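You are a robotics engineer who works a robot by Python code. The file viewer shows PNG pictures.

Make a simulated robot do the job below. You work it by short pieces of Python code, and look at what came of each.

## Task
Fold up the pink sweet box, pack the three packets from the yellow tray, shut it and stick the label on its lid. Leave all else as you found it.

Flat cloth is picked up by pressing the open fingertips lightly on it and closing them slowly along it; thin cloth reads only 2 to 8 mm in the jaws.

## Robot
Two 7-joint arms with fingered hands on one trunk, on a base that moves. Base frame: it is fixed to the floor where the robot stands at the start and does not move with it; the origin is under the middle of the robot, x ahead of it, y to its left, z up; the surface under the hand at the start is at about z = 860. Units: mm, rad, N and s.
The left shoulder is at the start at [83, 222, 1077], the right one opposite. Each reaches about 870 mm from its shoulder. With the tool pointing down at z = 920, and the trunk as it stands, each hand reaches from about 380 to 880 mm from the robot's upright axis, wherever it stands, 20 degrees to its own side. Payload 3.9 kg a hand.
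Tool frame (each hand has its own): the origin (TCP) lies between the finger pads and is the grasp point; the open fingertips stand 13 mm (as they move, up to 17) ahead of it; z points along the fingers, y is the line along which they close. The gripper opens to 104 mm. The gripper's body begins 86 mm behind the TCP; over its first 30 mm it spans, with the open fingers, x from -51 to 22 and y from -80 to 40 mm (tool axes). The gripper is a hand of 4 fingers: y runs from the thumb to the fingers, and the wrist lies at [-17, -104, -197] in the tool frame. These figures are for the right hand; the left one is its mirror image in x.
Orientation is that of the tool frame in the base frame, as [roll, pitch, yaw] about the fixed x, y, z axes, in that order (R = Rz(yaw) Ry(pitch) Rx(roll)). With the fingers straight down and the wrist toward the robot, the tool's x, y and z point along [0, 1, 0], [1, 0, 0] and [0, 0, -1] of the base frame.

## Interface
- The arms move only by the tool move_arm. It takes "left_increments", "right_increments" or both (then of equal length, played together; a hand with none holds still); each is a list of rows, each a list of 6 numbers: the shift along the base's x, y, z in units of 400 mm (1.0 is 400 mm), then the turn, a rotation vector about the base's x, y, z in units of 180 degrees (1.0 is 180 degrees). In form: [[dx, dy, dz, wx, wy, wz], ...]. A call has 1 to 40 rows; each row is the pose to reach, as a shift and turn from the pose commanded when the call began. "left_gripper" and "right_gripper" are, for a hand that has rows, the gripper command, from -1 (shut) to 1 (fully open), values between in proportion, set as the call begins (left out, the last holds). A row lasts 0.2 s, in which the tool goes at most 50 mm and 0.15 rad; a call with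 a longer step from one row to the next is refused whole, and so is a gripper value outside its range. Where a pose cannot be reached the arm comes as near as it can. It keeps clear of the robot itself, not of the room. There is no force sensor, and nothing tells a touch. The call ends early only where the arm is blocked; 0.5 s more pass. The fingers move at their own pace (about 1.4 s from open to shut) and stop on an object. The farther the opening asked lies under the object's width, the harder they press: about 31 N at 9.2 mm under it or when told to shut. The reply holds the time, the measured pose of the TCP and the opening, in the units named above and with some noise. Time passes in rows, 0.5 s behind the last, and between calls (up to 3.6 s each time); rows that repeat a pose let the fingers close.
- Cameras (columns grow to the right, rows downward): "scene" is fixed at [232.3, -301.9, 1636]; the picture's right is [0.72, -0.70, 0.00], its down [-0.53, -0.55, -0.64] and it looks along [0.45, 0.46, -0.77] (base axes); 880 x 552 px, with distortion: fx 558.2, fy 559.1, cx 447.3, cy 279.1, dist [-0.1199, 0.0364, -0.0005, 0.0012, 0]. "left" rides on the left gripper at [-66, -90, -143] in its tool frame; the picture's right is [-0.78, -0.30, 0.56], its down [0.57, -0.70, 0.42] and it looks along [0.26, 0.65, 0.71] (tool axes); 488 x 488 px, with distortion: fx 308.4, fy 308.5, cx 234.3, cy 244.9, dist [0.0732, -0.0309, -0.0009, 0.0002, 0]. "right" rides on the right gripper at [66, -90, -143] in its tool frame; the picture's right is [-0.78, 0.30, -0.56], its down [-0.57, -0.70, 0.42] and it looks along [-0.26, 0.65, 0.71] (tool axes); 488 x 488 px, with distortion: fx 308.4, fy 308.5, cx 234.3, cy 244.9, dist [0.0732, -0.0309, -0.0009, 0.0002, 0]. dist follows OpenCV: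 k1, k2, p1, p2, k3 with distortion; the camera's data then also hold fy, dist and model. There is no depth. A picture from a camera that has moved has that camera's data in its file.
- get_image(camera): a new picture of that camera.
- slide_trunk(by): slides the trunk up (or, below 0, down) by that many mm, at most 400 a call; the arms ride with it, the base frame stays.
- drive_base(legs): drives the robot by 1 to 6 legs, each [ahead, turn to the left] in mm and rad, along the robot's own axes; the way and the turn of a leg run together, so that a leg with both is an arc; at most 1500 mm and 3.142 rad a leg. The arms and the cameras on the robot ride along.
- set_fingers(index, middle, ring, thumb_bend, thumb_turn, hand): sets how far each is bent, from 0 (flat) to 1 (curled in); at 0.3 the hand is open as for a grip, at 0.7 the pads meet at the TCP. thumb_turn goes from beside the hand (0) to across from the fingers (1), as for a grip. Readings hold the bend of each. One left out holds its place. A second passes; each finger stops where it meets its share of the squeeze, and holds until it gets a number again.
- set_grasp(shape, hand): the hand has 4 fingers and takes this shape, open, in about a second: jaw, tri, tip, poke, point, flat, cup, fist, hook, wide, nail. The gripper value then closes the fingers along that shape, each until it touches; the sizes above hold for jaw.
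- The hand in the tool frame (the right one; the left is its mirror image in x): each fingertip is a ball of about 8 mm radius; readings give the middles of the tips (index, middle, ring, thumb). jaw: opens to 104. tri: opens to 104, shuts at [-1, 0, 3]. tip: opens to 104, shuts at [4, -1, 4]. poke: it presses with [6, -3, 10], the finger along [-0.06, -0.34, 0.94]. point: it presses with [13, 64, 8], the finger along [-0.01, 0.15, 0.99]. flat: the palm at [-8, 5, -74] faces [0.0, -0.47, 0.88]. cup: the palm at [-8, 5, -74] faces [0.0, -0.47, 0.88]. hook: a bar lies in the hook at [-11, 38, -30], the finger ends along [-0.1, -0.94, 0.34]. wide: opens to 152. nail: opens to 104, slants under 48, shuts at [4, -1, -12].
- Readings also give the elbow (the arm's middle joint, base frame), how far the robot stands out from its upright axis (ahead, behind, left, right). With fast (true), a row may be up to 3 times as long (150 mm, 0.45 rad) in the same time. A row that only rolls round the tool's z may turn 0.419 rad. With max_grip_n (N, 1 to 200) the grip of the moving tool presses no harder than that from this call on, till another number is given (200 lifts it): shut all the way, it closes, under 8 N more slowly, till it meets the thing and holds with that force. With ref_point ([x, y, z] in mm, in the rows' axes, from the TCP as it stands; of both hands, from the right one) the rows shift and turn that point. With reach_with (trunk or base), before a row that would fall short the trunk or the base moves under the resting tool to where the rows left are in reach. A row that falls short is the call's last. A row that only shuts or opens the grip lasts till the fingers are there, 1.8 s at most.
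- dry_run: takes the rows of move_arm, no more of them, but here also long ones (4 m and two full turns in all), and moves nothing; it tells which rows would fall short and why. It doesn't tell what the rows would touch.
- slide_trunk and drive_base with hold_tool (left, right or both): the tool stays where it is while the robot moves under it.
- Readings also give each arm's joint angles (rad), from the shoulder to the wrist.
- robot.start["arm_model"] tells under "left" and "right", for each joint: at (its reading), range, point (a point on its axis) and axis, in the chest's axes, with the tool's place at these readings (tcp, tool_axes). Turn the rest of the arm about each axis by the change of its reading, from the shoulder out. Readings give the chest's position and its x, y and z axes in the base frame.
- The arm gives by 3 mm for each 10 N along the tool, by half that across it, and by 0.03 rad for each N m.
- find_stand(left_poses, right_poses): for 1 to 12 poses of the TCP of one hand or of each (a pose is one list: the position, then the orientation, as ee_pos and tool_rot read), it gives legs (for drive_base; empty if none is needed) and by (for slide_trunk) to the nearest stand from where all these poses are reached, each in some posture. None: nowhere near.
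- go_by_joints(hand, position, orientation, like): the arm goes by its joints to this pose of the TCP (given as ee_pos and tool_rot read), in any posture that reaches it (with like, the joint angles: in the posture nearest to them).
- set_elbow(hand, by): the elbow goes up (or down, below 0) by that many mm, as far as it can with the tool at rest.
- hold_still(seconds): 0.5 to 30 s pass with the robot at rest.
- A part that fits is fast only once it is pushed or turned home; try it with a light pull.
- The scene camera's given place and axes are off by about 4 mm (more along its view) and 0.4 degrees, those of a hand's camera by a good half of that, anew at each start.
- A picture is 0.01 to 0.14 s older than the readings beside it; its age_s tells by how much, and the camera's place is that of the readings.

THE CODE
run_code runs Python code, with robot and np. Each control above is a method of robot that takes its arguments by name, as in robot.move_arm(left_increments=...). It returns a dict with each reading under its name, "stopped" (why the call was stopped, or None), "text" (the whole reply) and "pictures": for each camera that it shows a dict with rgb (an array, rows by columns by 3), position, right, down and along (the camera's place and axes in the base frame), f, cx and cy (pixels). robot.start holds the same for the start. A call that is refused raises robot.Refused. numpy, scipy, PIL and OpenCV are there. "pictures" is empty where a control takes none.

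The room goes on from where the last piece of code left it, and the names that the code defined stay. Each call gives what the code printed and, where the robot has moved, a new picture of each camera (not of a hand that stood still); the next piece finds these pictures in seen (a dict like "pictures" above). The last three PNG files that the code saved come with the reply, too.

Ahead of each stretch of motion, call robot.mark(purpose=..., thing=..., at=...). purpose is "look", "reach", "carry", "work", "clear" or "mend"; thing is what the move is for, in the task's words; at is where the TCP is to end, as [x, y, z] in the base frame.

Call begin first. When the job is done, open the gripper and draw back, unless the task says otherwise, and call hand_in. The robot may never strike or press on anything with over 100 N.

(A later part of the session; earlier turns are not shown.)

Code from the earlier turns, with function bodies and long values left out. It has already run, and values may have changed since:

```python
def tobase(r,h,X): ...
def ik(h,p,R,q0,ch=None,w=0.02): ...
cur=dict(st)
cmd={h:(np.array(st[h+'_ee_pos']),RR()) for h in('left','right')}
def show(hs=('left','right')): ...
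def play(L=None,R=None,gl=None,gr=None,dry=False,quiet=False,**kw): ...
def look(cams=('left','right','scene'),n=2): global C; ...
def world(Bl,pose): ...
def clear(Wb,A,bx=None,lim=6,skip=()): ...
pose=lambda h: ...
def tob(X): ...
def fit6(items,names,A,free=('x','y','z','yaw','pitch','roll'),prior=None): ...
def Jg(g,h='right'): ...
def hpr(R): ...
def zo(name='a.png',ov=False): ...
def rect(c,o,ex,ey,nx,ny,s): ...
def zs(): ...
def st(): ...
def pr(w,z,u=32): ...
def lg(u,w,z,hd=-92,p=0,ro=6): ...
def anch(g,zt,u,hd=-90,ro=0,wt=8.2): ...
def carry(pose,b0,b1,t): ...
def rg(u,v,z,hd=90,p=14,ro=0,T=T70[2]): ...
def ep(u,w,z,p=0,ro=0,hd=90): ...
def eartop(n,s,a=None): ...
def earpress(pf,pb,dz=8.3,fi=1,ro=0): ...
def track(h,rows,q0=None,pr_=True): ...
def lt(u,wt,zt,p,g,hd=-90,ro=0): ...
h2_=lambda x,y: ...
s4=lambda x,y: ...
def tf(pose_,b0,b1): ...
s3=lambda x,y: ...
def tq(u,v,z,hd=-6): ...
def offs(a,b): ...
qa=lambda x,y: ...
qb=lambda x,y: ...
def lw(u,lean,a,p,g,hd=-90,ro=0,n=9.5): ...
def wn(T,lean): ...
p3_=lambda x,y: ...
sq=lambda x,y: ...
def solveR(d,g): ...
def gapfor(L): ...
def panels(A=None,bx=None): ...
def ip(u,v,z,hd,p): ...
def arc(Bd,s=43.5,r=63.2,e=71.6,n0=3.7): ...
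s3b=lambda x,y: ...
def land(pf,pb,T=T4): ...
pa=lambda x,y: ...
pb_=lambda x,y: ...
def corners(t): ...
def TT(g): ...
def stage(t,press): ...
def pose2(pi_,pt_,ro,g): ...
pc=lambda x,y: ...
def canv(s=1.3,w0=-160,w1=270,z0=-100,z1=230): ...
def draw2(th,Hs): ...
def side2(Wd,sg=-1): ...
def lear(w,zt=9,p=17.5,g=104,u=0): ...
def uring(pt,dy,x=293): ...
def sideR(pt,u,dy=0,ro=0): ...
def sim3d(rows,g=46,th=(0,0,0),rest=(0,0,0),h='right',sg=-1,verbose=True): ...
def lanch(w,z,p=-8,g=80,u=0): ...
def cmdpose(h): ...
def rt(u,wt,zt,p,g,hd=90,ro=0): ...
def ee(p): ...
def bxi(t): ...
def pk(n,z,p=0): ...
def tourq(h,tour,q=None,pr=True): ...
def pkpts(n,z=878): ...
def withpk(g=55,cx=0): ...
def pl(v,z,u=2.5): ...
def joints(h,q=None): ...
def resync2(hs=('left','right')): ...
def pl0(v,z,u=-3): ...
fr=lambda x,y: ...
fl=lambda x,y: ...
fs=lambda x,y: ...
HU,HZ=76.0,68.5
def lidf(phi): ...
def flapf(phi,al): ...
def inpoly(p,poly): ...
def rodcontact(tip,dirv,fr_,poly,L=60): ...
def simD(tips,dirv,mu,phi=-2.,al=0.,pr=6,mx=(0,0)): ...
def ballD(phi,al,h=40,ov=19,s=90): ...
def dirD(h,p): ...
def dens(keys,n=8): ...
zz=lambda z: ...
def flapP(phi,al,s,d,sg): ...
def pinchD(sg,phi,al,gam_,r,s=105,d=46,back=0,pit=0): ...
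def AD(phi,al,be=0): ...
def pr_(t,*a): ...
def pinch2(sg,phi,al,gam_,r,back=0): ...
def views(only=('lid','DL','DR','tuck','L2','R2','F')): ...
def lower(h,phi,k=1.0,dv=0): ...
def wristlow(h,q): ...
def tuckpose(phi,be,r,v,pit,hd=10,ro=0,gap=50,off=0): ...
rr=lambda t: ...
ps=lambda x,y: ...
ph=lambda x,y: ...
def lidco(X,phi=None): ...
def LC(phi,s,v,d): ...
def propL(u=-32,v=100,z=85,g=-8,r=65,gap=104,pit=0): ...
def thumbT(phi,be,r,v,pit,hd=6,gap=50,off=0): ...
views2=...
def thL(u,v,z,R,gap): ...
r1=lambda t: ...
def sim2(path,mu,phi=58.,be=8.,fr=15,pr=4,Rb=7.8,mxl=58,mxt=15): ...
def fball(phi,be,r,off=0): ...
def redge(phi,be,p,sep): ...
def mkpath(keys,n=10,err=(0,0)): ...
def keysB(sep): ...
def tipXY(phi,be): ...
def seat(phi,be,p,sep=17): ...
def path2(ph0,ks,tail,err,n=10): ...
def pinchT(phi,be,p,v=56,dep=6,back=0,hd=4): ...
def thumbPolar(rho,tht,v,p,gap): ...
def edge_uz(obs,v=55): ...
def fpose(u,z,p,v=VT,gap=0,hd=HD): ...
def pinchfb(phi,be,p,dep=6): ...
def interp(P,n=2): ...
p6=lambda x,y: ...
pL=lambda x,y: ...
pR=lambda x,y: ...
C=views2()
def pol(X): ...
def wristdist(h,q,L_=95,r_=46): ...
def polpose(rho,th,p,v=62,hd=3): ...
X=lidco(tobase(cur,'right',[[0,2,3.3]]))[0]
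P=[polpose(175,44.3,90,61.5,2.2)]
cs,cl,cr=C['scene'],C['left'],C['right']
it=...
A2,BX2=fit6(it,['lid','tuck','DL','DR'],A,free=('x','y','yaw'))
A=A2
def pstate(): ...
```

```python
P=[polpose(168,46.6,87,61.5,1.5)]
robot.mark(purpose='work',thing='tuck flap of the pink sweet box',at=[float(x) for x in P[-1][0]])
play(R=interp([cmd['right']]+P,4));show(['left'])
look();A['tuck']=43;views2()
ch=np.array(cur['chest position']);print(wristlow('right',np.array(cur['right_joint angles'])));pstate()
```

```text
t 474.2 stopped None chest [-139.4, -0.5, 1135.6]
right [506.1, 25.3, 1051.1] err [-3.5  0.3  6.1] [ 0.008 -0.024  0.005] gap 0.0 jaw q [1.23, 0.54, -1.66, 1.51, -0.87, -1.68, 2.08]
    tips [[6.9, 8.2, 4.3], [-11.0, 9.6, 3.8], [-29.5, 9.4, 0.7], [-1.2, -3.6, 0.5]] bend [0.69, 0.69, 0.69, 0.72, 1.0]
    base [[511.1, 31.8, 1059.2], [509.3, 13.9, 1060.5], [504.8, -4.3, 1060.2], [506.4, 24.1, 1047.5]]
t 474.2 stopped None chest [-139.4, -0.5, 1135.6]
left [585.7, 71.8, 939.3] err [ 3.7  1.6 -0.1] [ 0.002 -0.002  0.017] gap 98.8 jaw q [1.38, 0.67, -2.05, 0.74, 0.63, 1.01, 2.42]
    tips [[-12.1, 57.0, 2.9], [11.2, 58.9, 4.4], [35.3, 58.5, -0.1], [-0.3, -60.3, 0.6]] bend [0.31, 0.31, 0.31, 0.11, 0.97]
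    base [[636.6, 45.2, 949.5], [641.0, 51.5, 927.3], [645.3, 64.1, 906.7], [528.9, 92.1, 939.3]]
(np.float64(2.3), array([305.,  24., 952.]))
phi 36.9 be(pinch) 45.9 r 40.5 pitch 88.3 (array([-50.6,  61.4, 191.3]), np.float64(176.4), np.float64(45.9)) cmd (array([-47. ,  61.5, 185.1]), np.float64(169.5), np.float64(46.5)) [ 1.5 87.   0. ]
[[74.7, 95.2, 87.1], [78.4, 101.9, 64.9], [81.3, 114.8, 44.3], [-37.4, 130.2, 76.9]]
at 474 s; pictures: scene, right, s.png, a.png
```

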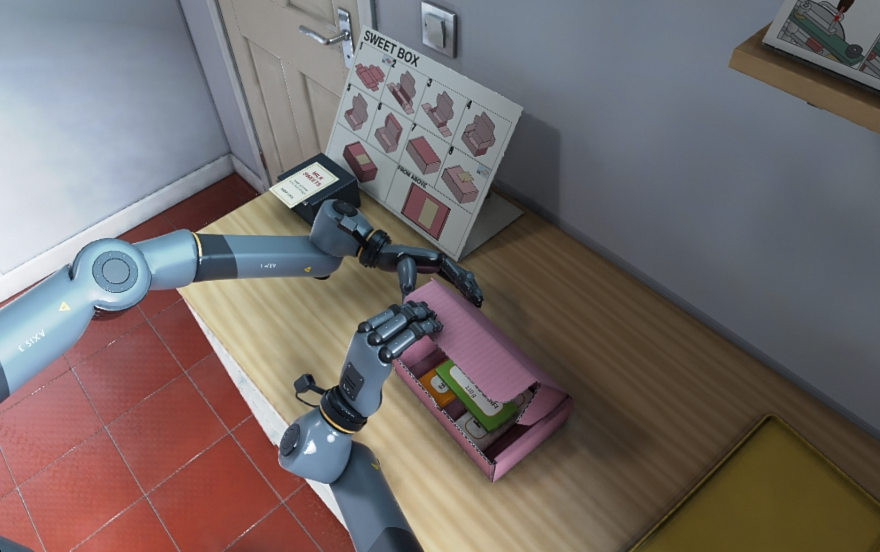

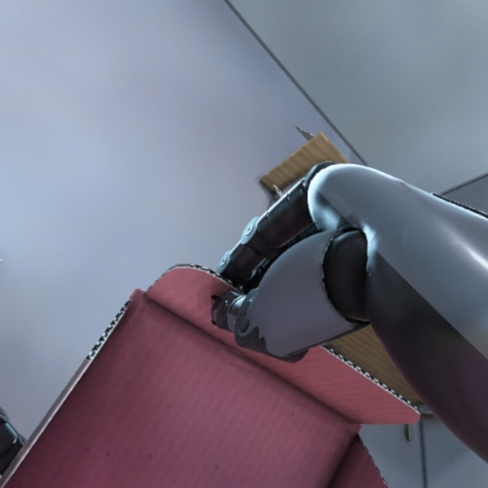

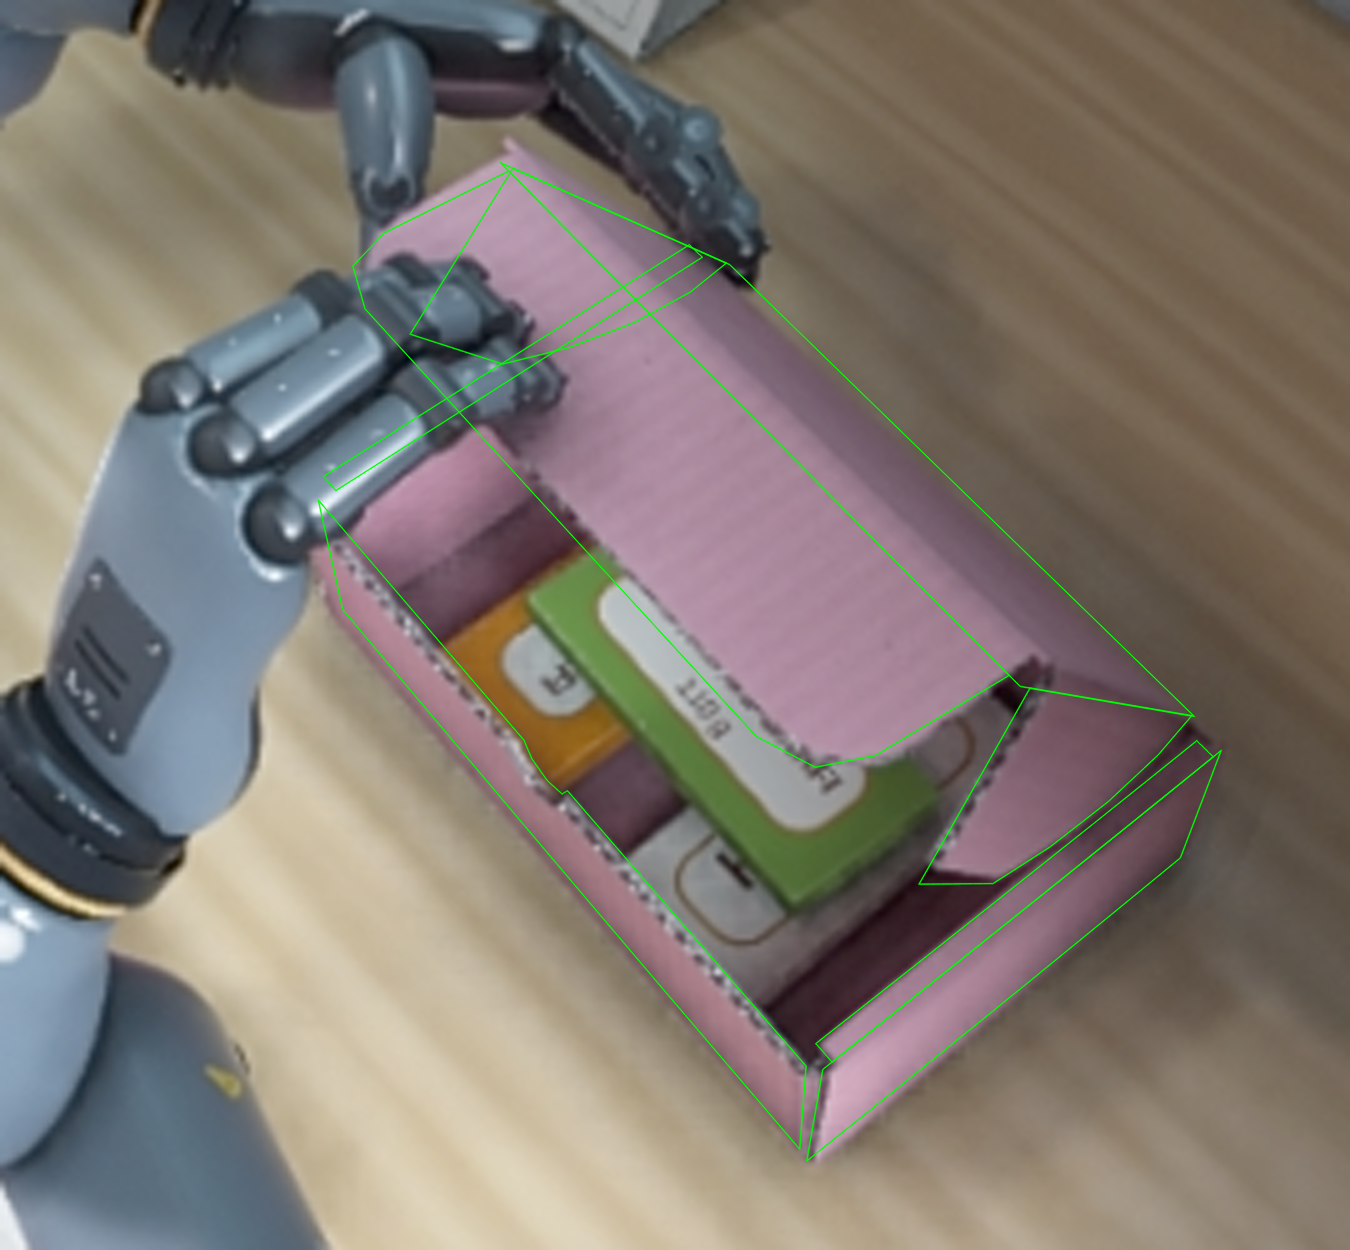

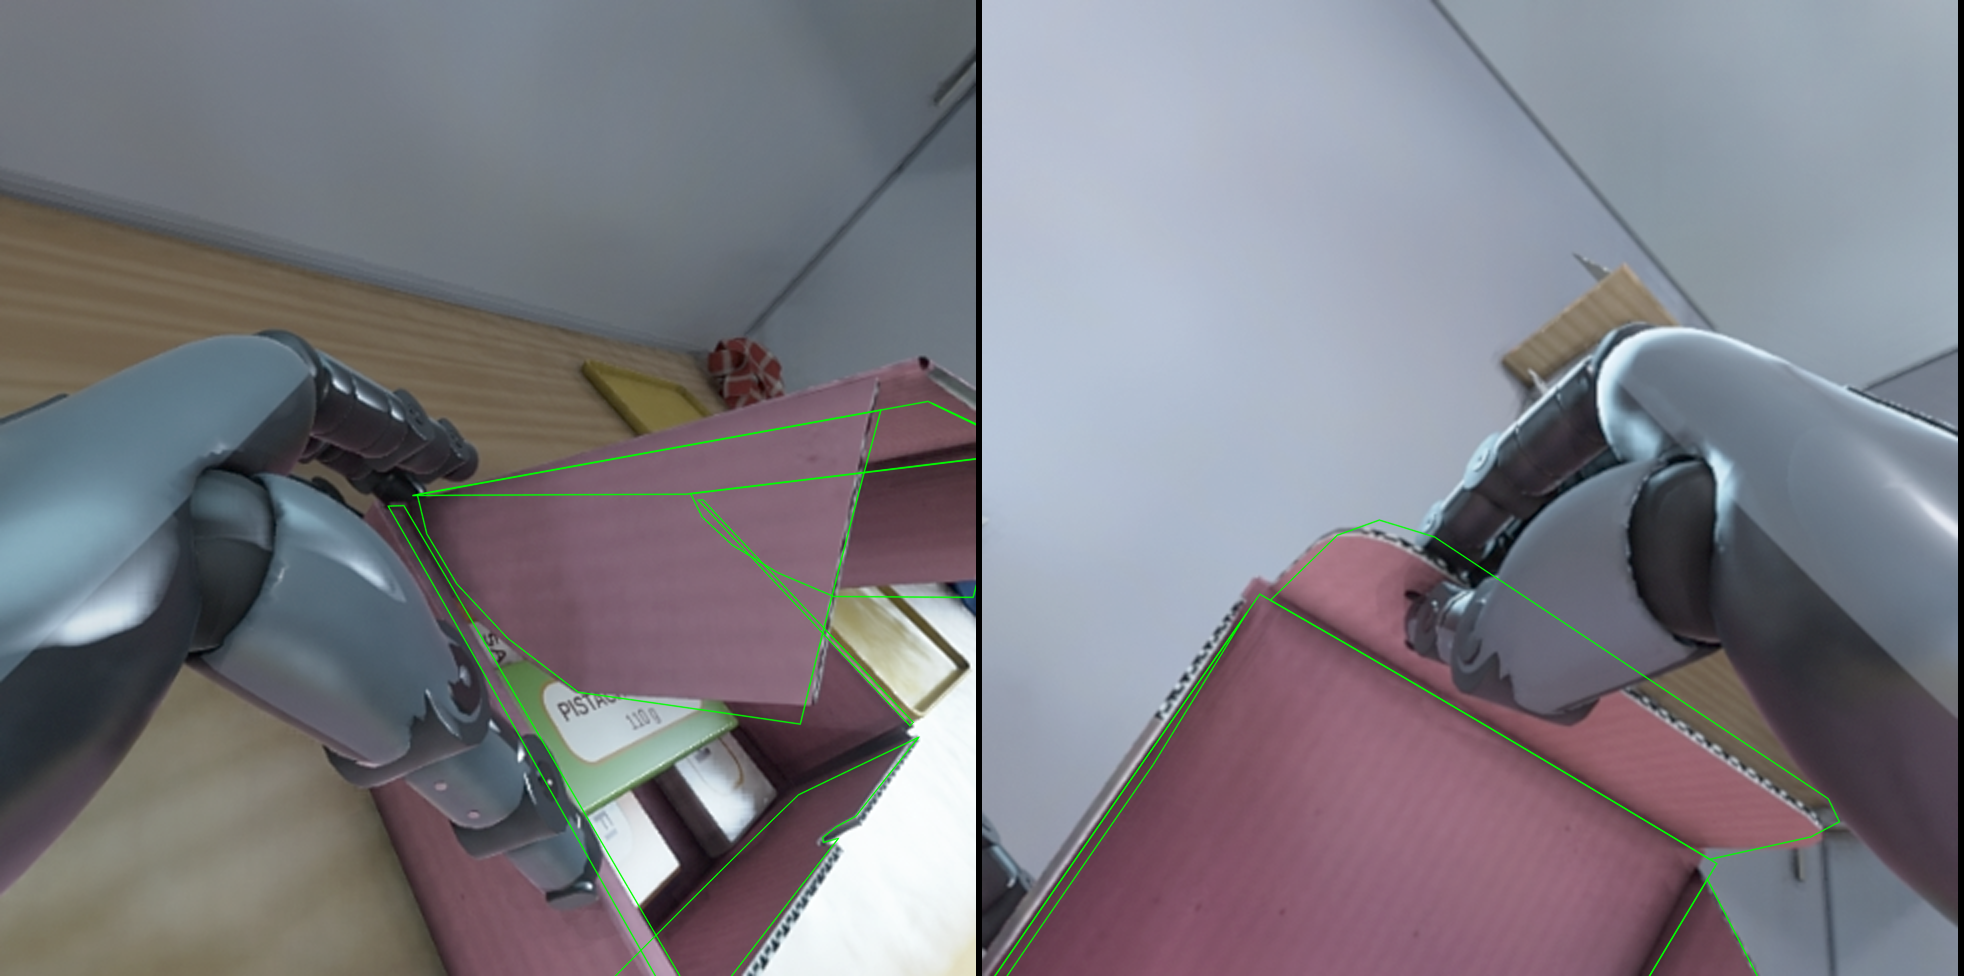

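```python
P=[polpose(167,48.6,83,61.5,1.5),polpose(159.5,54,76.5,61.5,1.5)]
robot.mark(purpose='work',thing='tuck flap of the pink sweet box',at=[float(x) for x in P[-1][0]])
play(R=interp([cmd['right']]+P,3),max_grip_n=9);show(['left'])
look();A['tuck']=72;A['lid']=38.5+90-A['B'];views2()
ch=np.array(cur['chest position']);print(wristlow('right',np.array(cur['right_joint angles'])));pstate()
```

```text
t 476.0 stopped None chest [-141.4, -0.2, 1135.3]
right [497.2, 25.5, 1031.8] err [-5.3 -0.3  7.8] [ 0.004 -0.03  -0.003] gap 0.2 jaw q [1.21, 0.57, -1.62, 1.63, -0.74, -1.65, 2.0]
    tips [[6.9, 8.2, 4.3], [-11.3, 11.0, 4.4], [-30.3, 8.8, 0.1], [0.7, -9.4, 2.6]] bend [0.69, 0.67, 0.7, 0.7, 1.0]
    base [[503.6, 31.8, 1039.0], [502.8, 13.6, 1041.6], [496.6, -4.9, 1040.2], [497.9, 26.2, 1022.1]]
t 476.0 stopped None chest [-141.4, -0.2, 1135.3]
left [583.6, 72.9, 939.5] err [1.6 2.7 0.1] [-0.001 -0.003  0.013] gap 98.9 jaw q [1.39, 0.68, -2.05, 0.74, 0.63, 1.01, 2.42]
    tips [[-12.1, 57.0, 2.9], [11.2, 58.9, 4.4], [35.1, 60.0, 1.5], [-0.3, -60.3, 0.6]] bend [0.31, 0.31, 0.3, 0.12, 0.97]
    base [[634.4, 46.1, 949.8], [638.8, 52.3, 927.7], [644.0, 62.8, 906.6], [526.9, 93.4, 939.4]]
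(np.float64(15.0), array([282.,  27., 971.]))
phi 38.5 be(pinch) 69.9 r 47.1 pitch 78.2 (array([-58.4,  60.7, 168.8]), np.float64(167.7), np.float64(53.3)) cmd (array([-53.2,  61.5, 160.8]), np.float64(158.8), np.float64(54.5)) [ 1.5 76.5 -0. ]
[[72.4, 95.8, 87.4], [76.1, 102.4, 65.3], [80.1, 113.4, 44.2], [-39.6, 131.3, 77.0]]
at 476 s; pictures: scene, right, s.png, a.png
```

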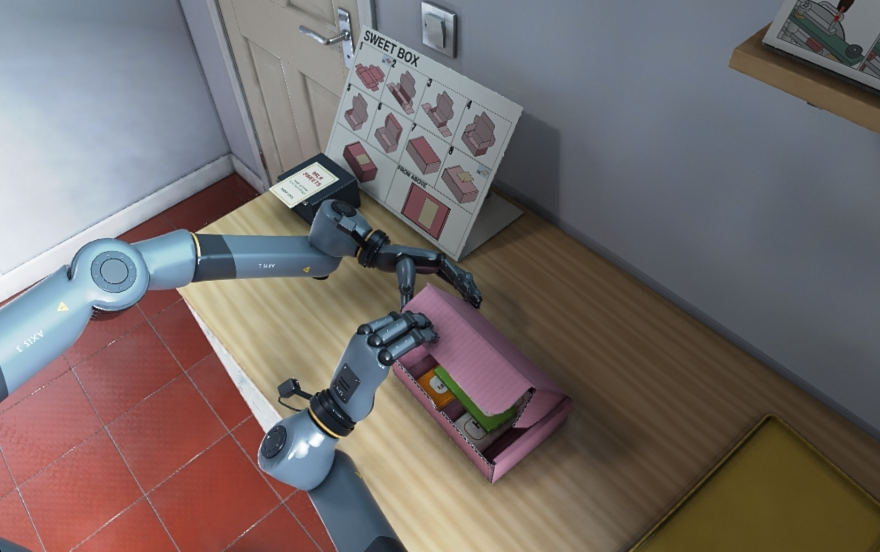

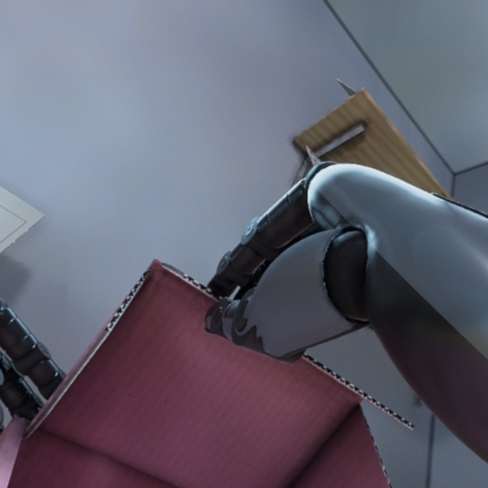

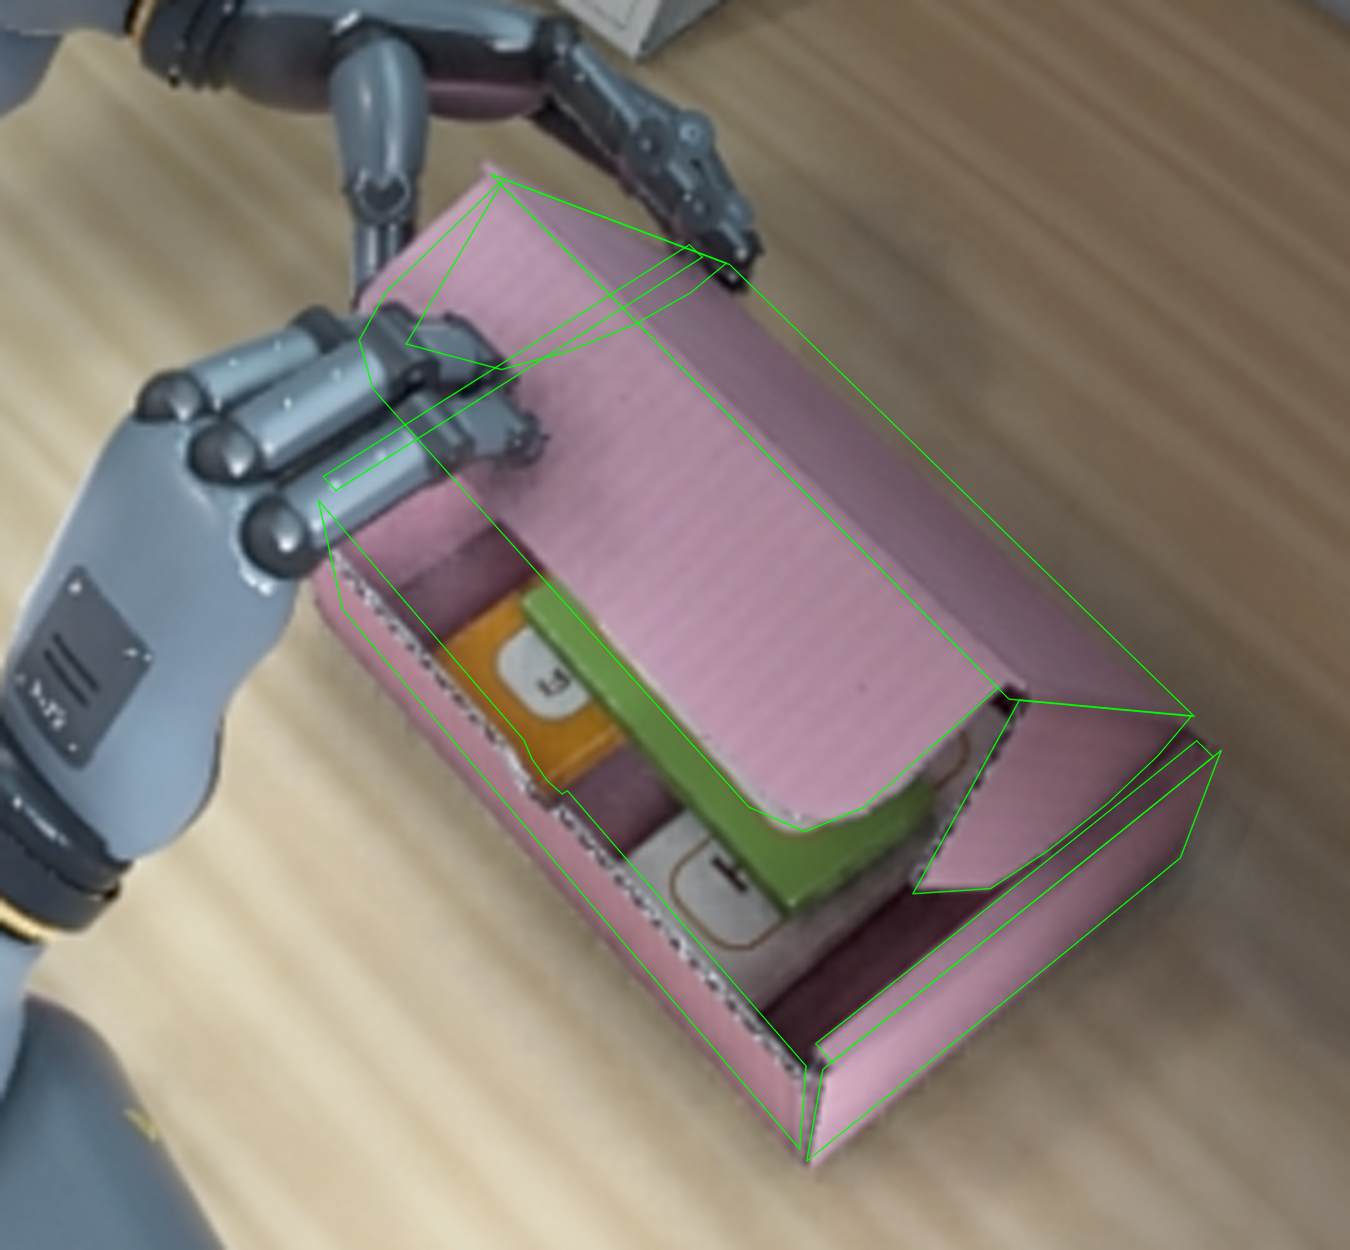

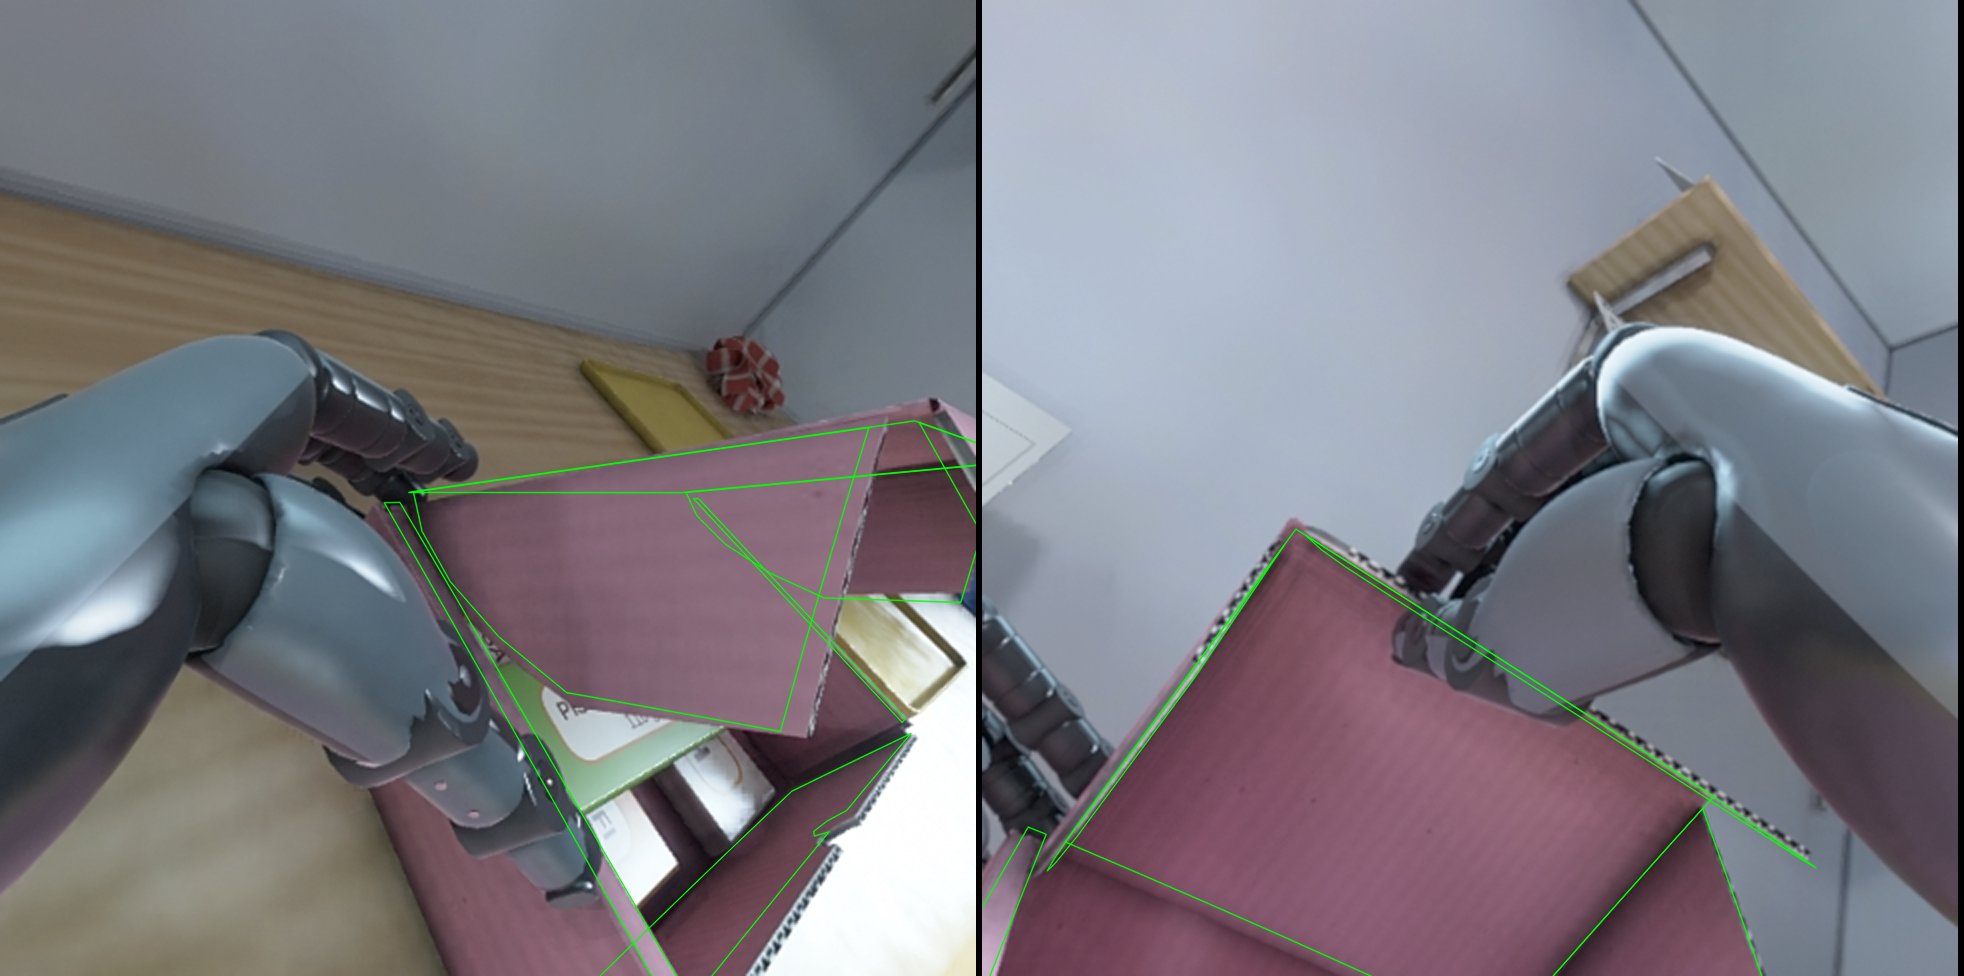

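```python
cs,cl,cr=C['scene'],C['left'],C['right']
it=[(cs,'F',8,ps(805,1073)),(cs,'R1',0,ps(806,1160)),(cs,'R1',2,ps(1220,752)),(cs,'F',1,ps(325,612)),(cs,'lid',2,ps(485,170)),(cs,'lid',3,ps(1017,697)),(cs,'DR',5,ps(918,888)),(cs,'tuck',2,ps(378,288)),(cs,'tuck',6,ps(808,828)),
(cr,'lid',2,ph(1294-982,526)),(cr,'tuck',6,ph(1808-982,860)),(cl,'DL',5,ph(810,736)),(cl,'F',5,ph(822,842)),(cl,'DL',6,ph(886,422))]
A,BX=fit6(it,['lid','tuck','DL','DR'],A,free=('x','y','yaw'))
def tco(X,phi=None,be=None):
    L=lidco(X,phi);b=np.radians(A['tuck'] if be is None else be);s=L[:,0]-146;d=L[:,2]
    return np.c_[s*np.cos(b)+d*np.sin(b),L[:,1],s*np.sin(b)-d*np.cos(b)].round(1)
pstate();Tb=tobase(cur,'right',cur['right_fingertips']);print(tob(Tb));print(tco(Tb))
print('cmd tips',tob(np.array(cur['right_fingertips'])@cmd['right'][1].T+cmd['right'][0]))
views2()
```

```text
{'lid': 39.2, 'tuck': 74.7, 'DL': 88.6, 'DR': 82.7} {'x': 549.0, 'y': -40.0, 'z': 862.4, 'yaw': -5.3, 'pitch': 0.0, 'roll': 0.0} res [0.9 1.  1.9 1.5 0.3 2.2 0.3 0.7 1.1 3.6 1.1 0.4 1.1 0.4]
phi 36.8 be(pinch) 74.9 r 47.2 pitch 78.2 (array([-54.2,  60.5, 168.8]), np.float64(164.4), np.float64(52.4)) cmd (array([-49. ,  61.3, 160.8]), np.float64(155.4), np.float64(53.6)) [ 0.6 76.5 -0. ]
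[[77.1, 93.6, 87.4], [81.0, 100.2, 65.3], [85.2, 111.1, 44.2], [-34.2, 130.9, 77.0]]
[[-51.8  67.4 176.6]
 [-51.   49.2 179.2]
 [-55.5  30.2 177.8]
 [-57.   61.3 159.7]]
[[40.7 67.4  6.6]
 [39.  49.2  8.8]
 [43.6 30.2  9.1]
 [51.7 61.3 -7.2]]
cmd tips [[-46.4  68.2 168.5]
 [-45.4  50.  171.2]
 [-49.9  31.  170.1]
 [-52.1  62.  151.8]]
at 476 s; pictures: s.png, a.png
```

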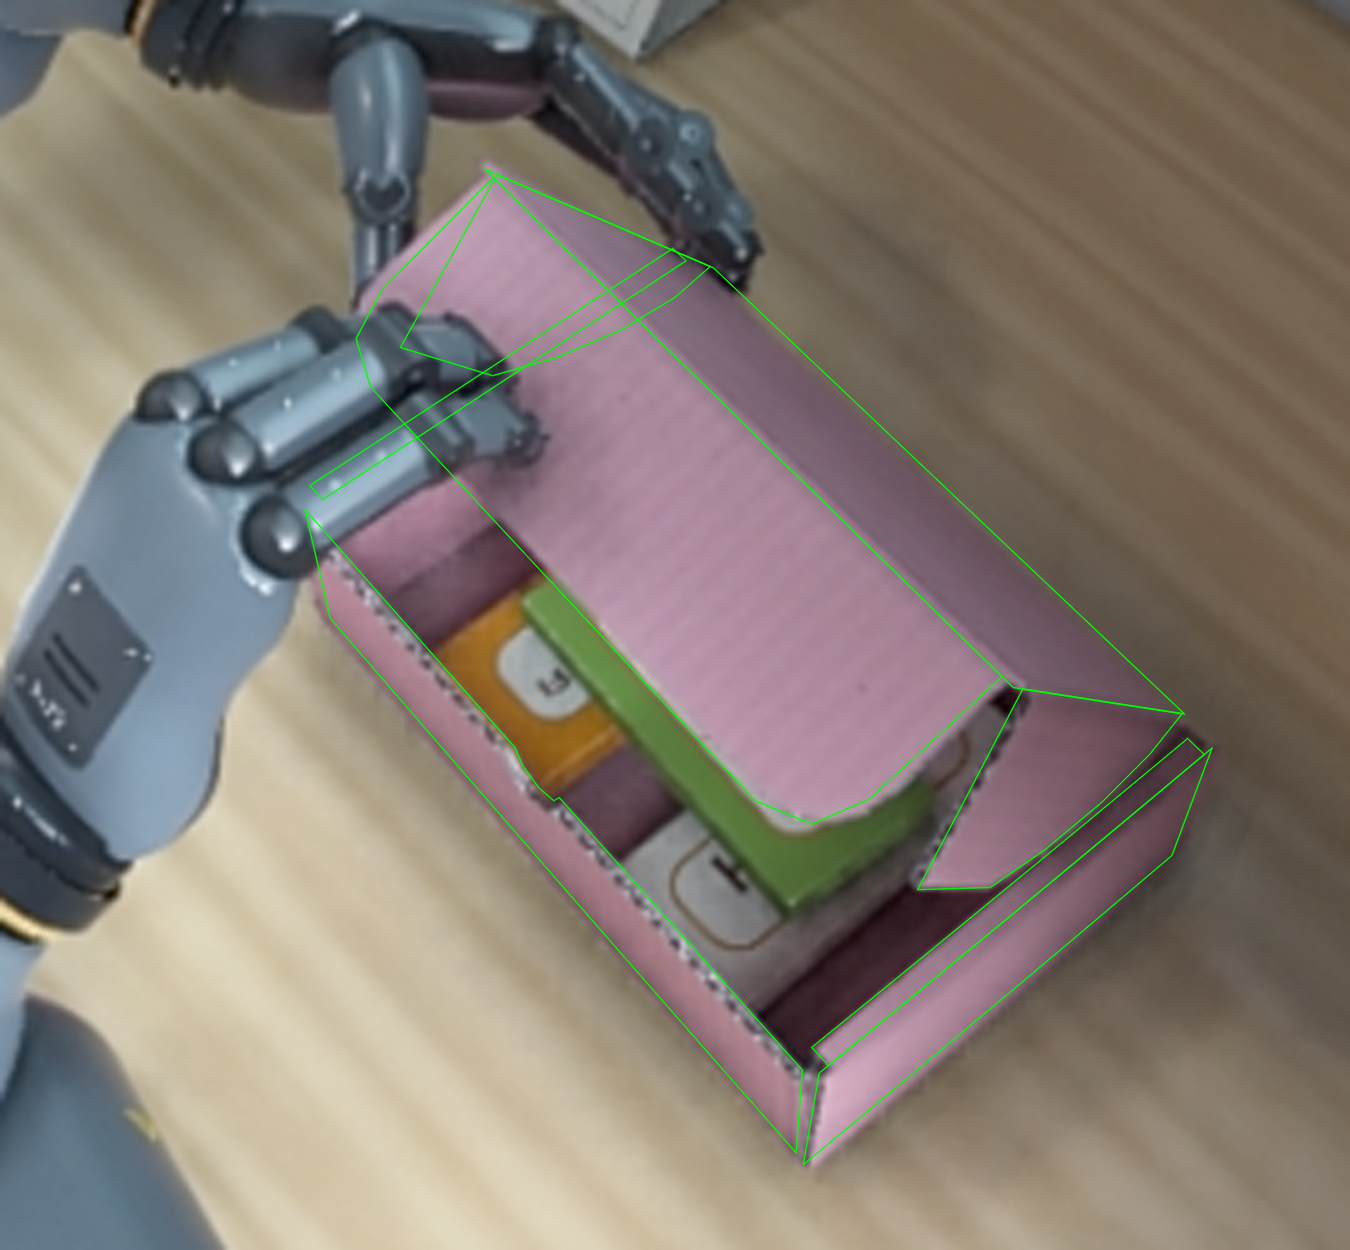

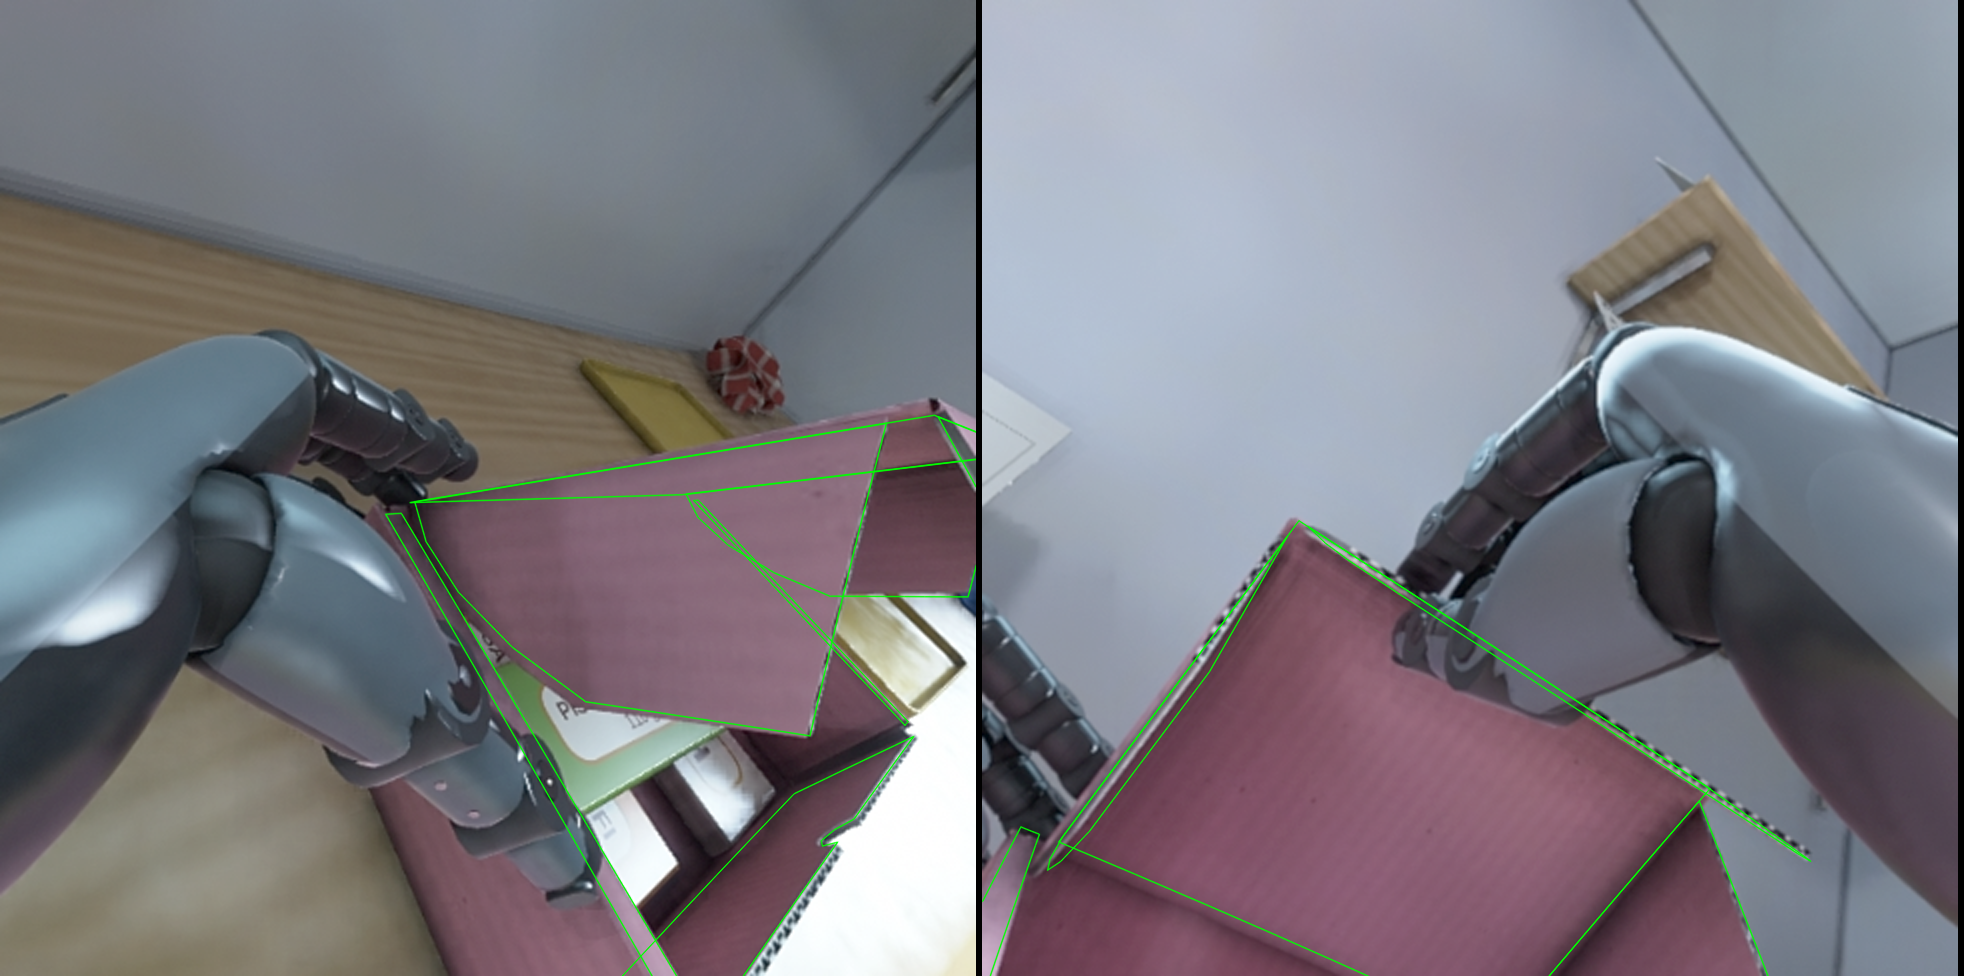

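```python
def fcmd(phi,be,r,p,gap,give=6,v=61.5,hd=0.6,off=-1.5):
    u,z=fball(phi,be,r,off);d=np.array([HU-u,HZ-z]);d/=np.linalg.norm(d)
    return fpose(u+give*d[0],z+give*d[1],p,v,gap,hd)
ch=np.array(cur['chest position']);q=np.array(cur['right_joint angles'])
plan=[(40,88,37.5,70,14),(44,100,35,63,26),(52,108,32.5,57,36),(62,110,31,53,36),(70,108,30,49,36)]
for w_ in plan:
    P=fcmd(*w_);q,e1,e2=ik('right',*P,q,ch);print(w_,P[0].round(1),q.round(2),round(e1,1),wristlow('right',q)[0],clear(world(Jg(w_[4]),fcmd(*w_,give=0)),AD(w_[0],88,w_[1]),lim=9),'tip',tipXY(w_[0],w_[1]).round(1))
P=fcmd(*plan[0])
robot.mark(purpose='work',thing='tuck flap of the pink sweet box',at=[float(x) for x in P[0]])
play(R=interp([cmd['right'],P],5),gr=14);show(['left'])
look();A['tuck']=88;A['lid']=40+90-A['B'];views2()
Tb=tobase(cur,'right',cur['right_fingertips']);print(tob(Tb));print(tco(Tb))
```

```text
(40, 88, 37.5, 70, 14) [ 497.3   26.4 1010.7] [ 1.19  0.58 -1.59  1.68 -0.64 -1.61  1.96] 0.0 22.0 {'tuck': ('thumbT', -3.5)} tip [-67.2 143.7]
(44, 100, 35, 63, 26) [492.6  26.8 992.9] [ 1.17  0.59 -1.57  1.74 -0.54 -1.59  1.92] 0.0 30.0 {'tuck': ('middleT', 0.3)} tip [-62.8 124.7]
(52, 108, 32.5, 57, 36) [482.8  27.6 971.2] [ 1.14  0.59 -1.55  1.78 -0.47 -1.58  1.89] 0.0 31.3 {'tuck': ('middleT', 0.5)} tip [-61.5 101.1]
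(62, 110, 31, 53, 36) [474.3  28.4 950.1] [ 1.12  0.59 -1.55  1.79 -0.43 -1.58  1.88] 0.0 25.6 {'lid': ('middle2', 7.5), 'tuck': ('middleT', 0.7)} tip [-63.   76.4]
(70, 108, 30, 49, 36) [468.2  28.9 933.4] [ 1.1   0.58 -1.54  1.81 -0.38 -1.58  1.87] 0.0 24.2 {'lid': ('middle1', 4.5), 'tuck': ('middle2', -1.3)} tip [-64.8  57. ]
t 477.5 stopped None chest [-138.7, -1.1, 1133.7]
right [496.3, 26.3, 1012.8] err [-1.  -0.1  2.1] [ 0.006 -0.001 -0.004] gap 20.2 jaw q [1.2, 0.59, -1.6, 1.7, -0.63, -1.62, 1.96]
    tips [[8.3, 17.4, 4.0], [-11.6, 19.5, 3.4], [-31.6, 14.8, 0.5], [-0.3, -17.1, 3.5]] bend [0.63, 0.62, 0.64, 0.63, 1.0]
    base [[506.7, 33.7, 1027.8], [505.1, 13.8, 1029.9], [499.1, -5.7, 1026.4], [493.7, 26.3, 995.5]]
t 477.5 stopped None chest [-138.7, -1.1, 1133.7]
left [582.4, 71.8, 939.1] err [ 0.4  1.6 -0.3] [ 0.    -0.002  0.012] gap 98.5 jaw q [1.39, 0.68, -2.05, 0.74, 0.62, 1.01, 2.42]
    tips [[-12.1, 57.0, 2.9], [11.1, 58.3, 4.1], [35.1, 60.0, 1.5], [-0.3, -60.3, 0.6]] bend [0.31, 0.31, 0.3, 0.12, 0.97]
    base [[633.2, 45.0, 949.3], [637.1, 51.6, 927.4], [642.8, 61.7, 906.1], [525.7, 92.4, 939.0]]
[[-48.9  69.5 165.4]
 [-48.6  49.6 167.5]
 [-52.8  29.6 164. ]
 [-61.1  61.  133.1]]
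[[ 33.7  69.5   7.3]
 [ 32.1  49.6   8.8]
 [ 37.6  29.6   8.6]
 [ 63.2  61.  -10.6]]
at 478 s; pictures: scene, right, s.png, a.png
```

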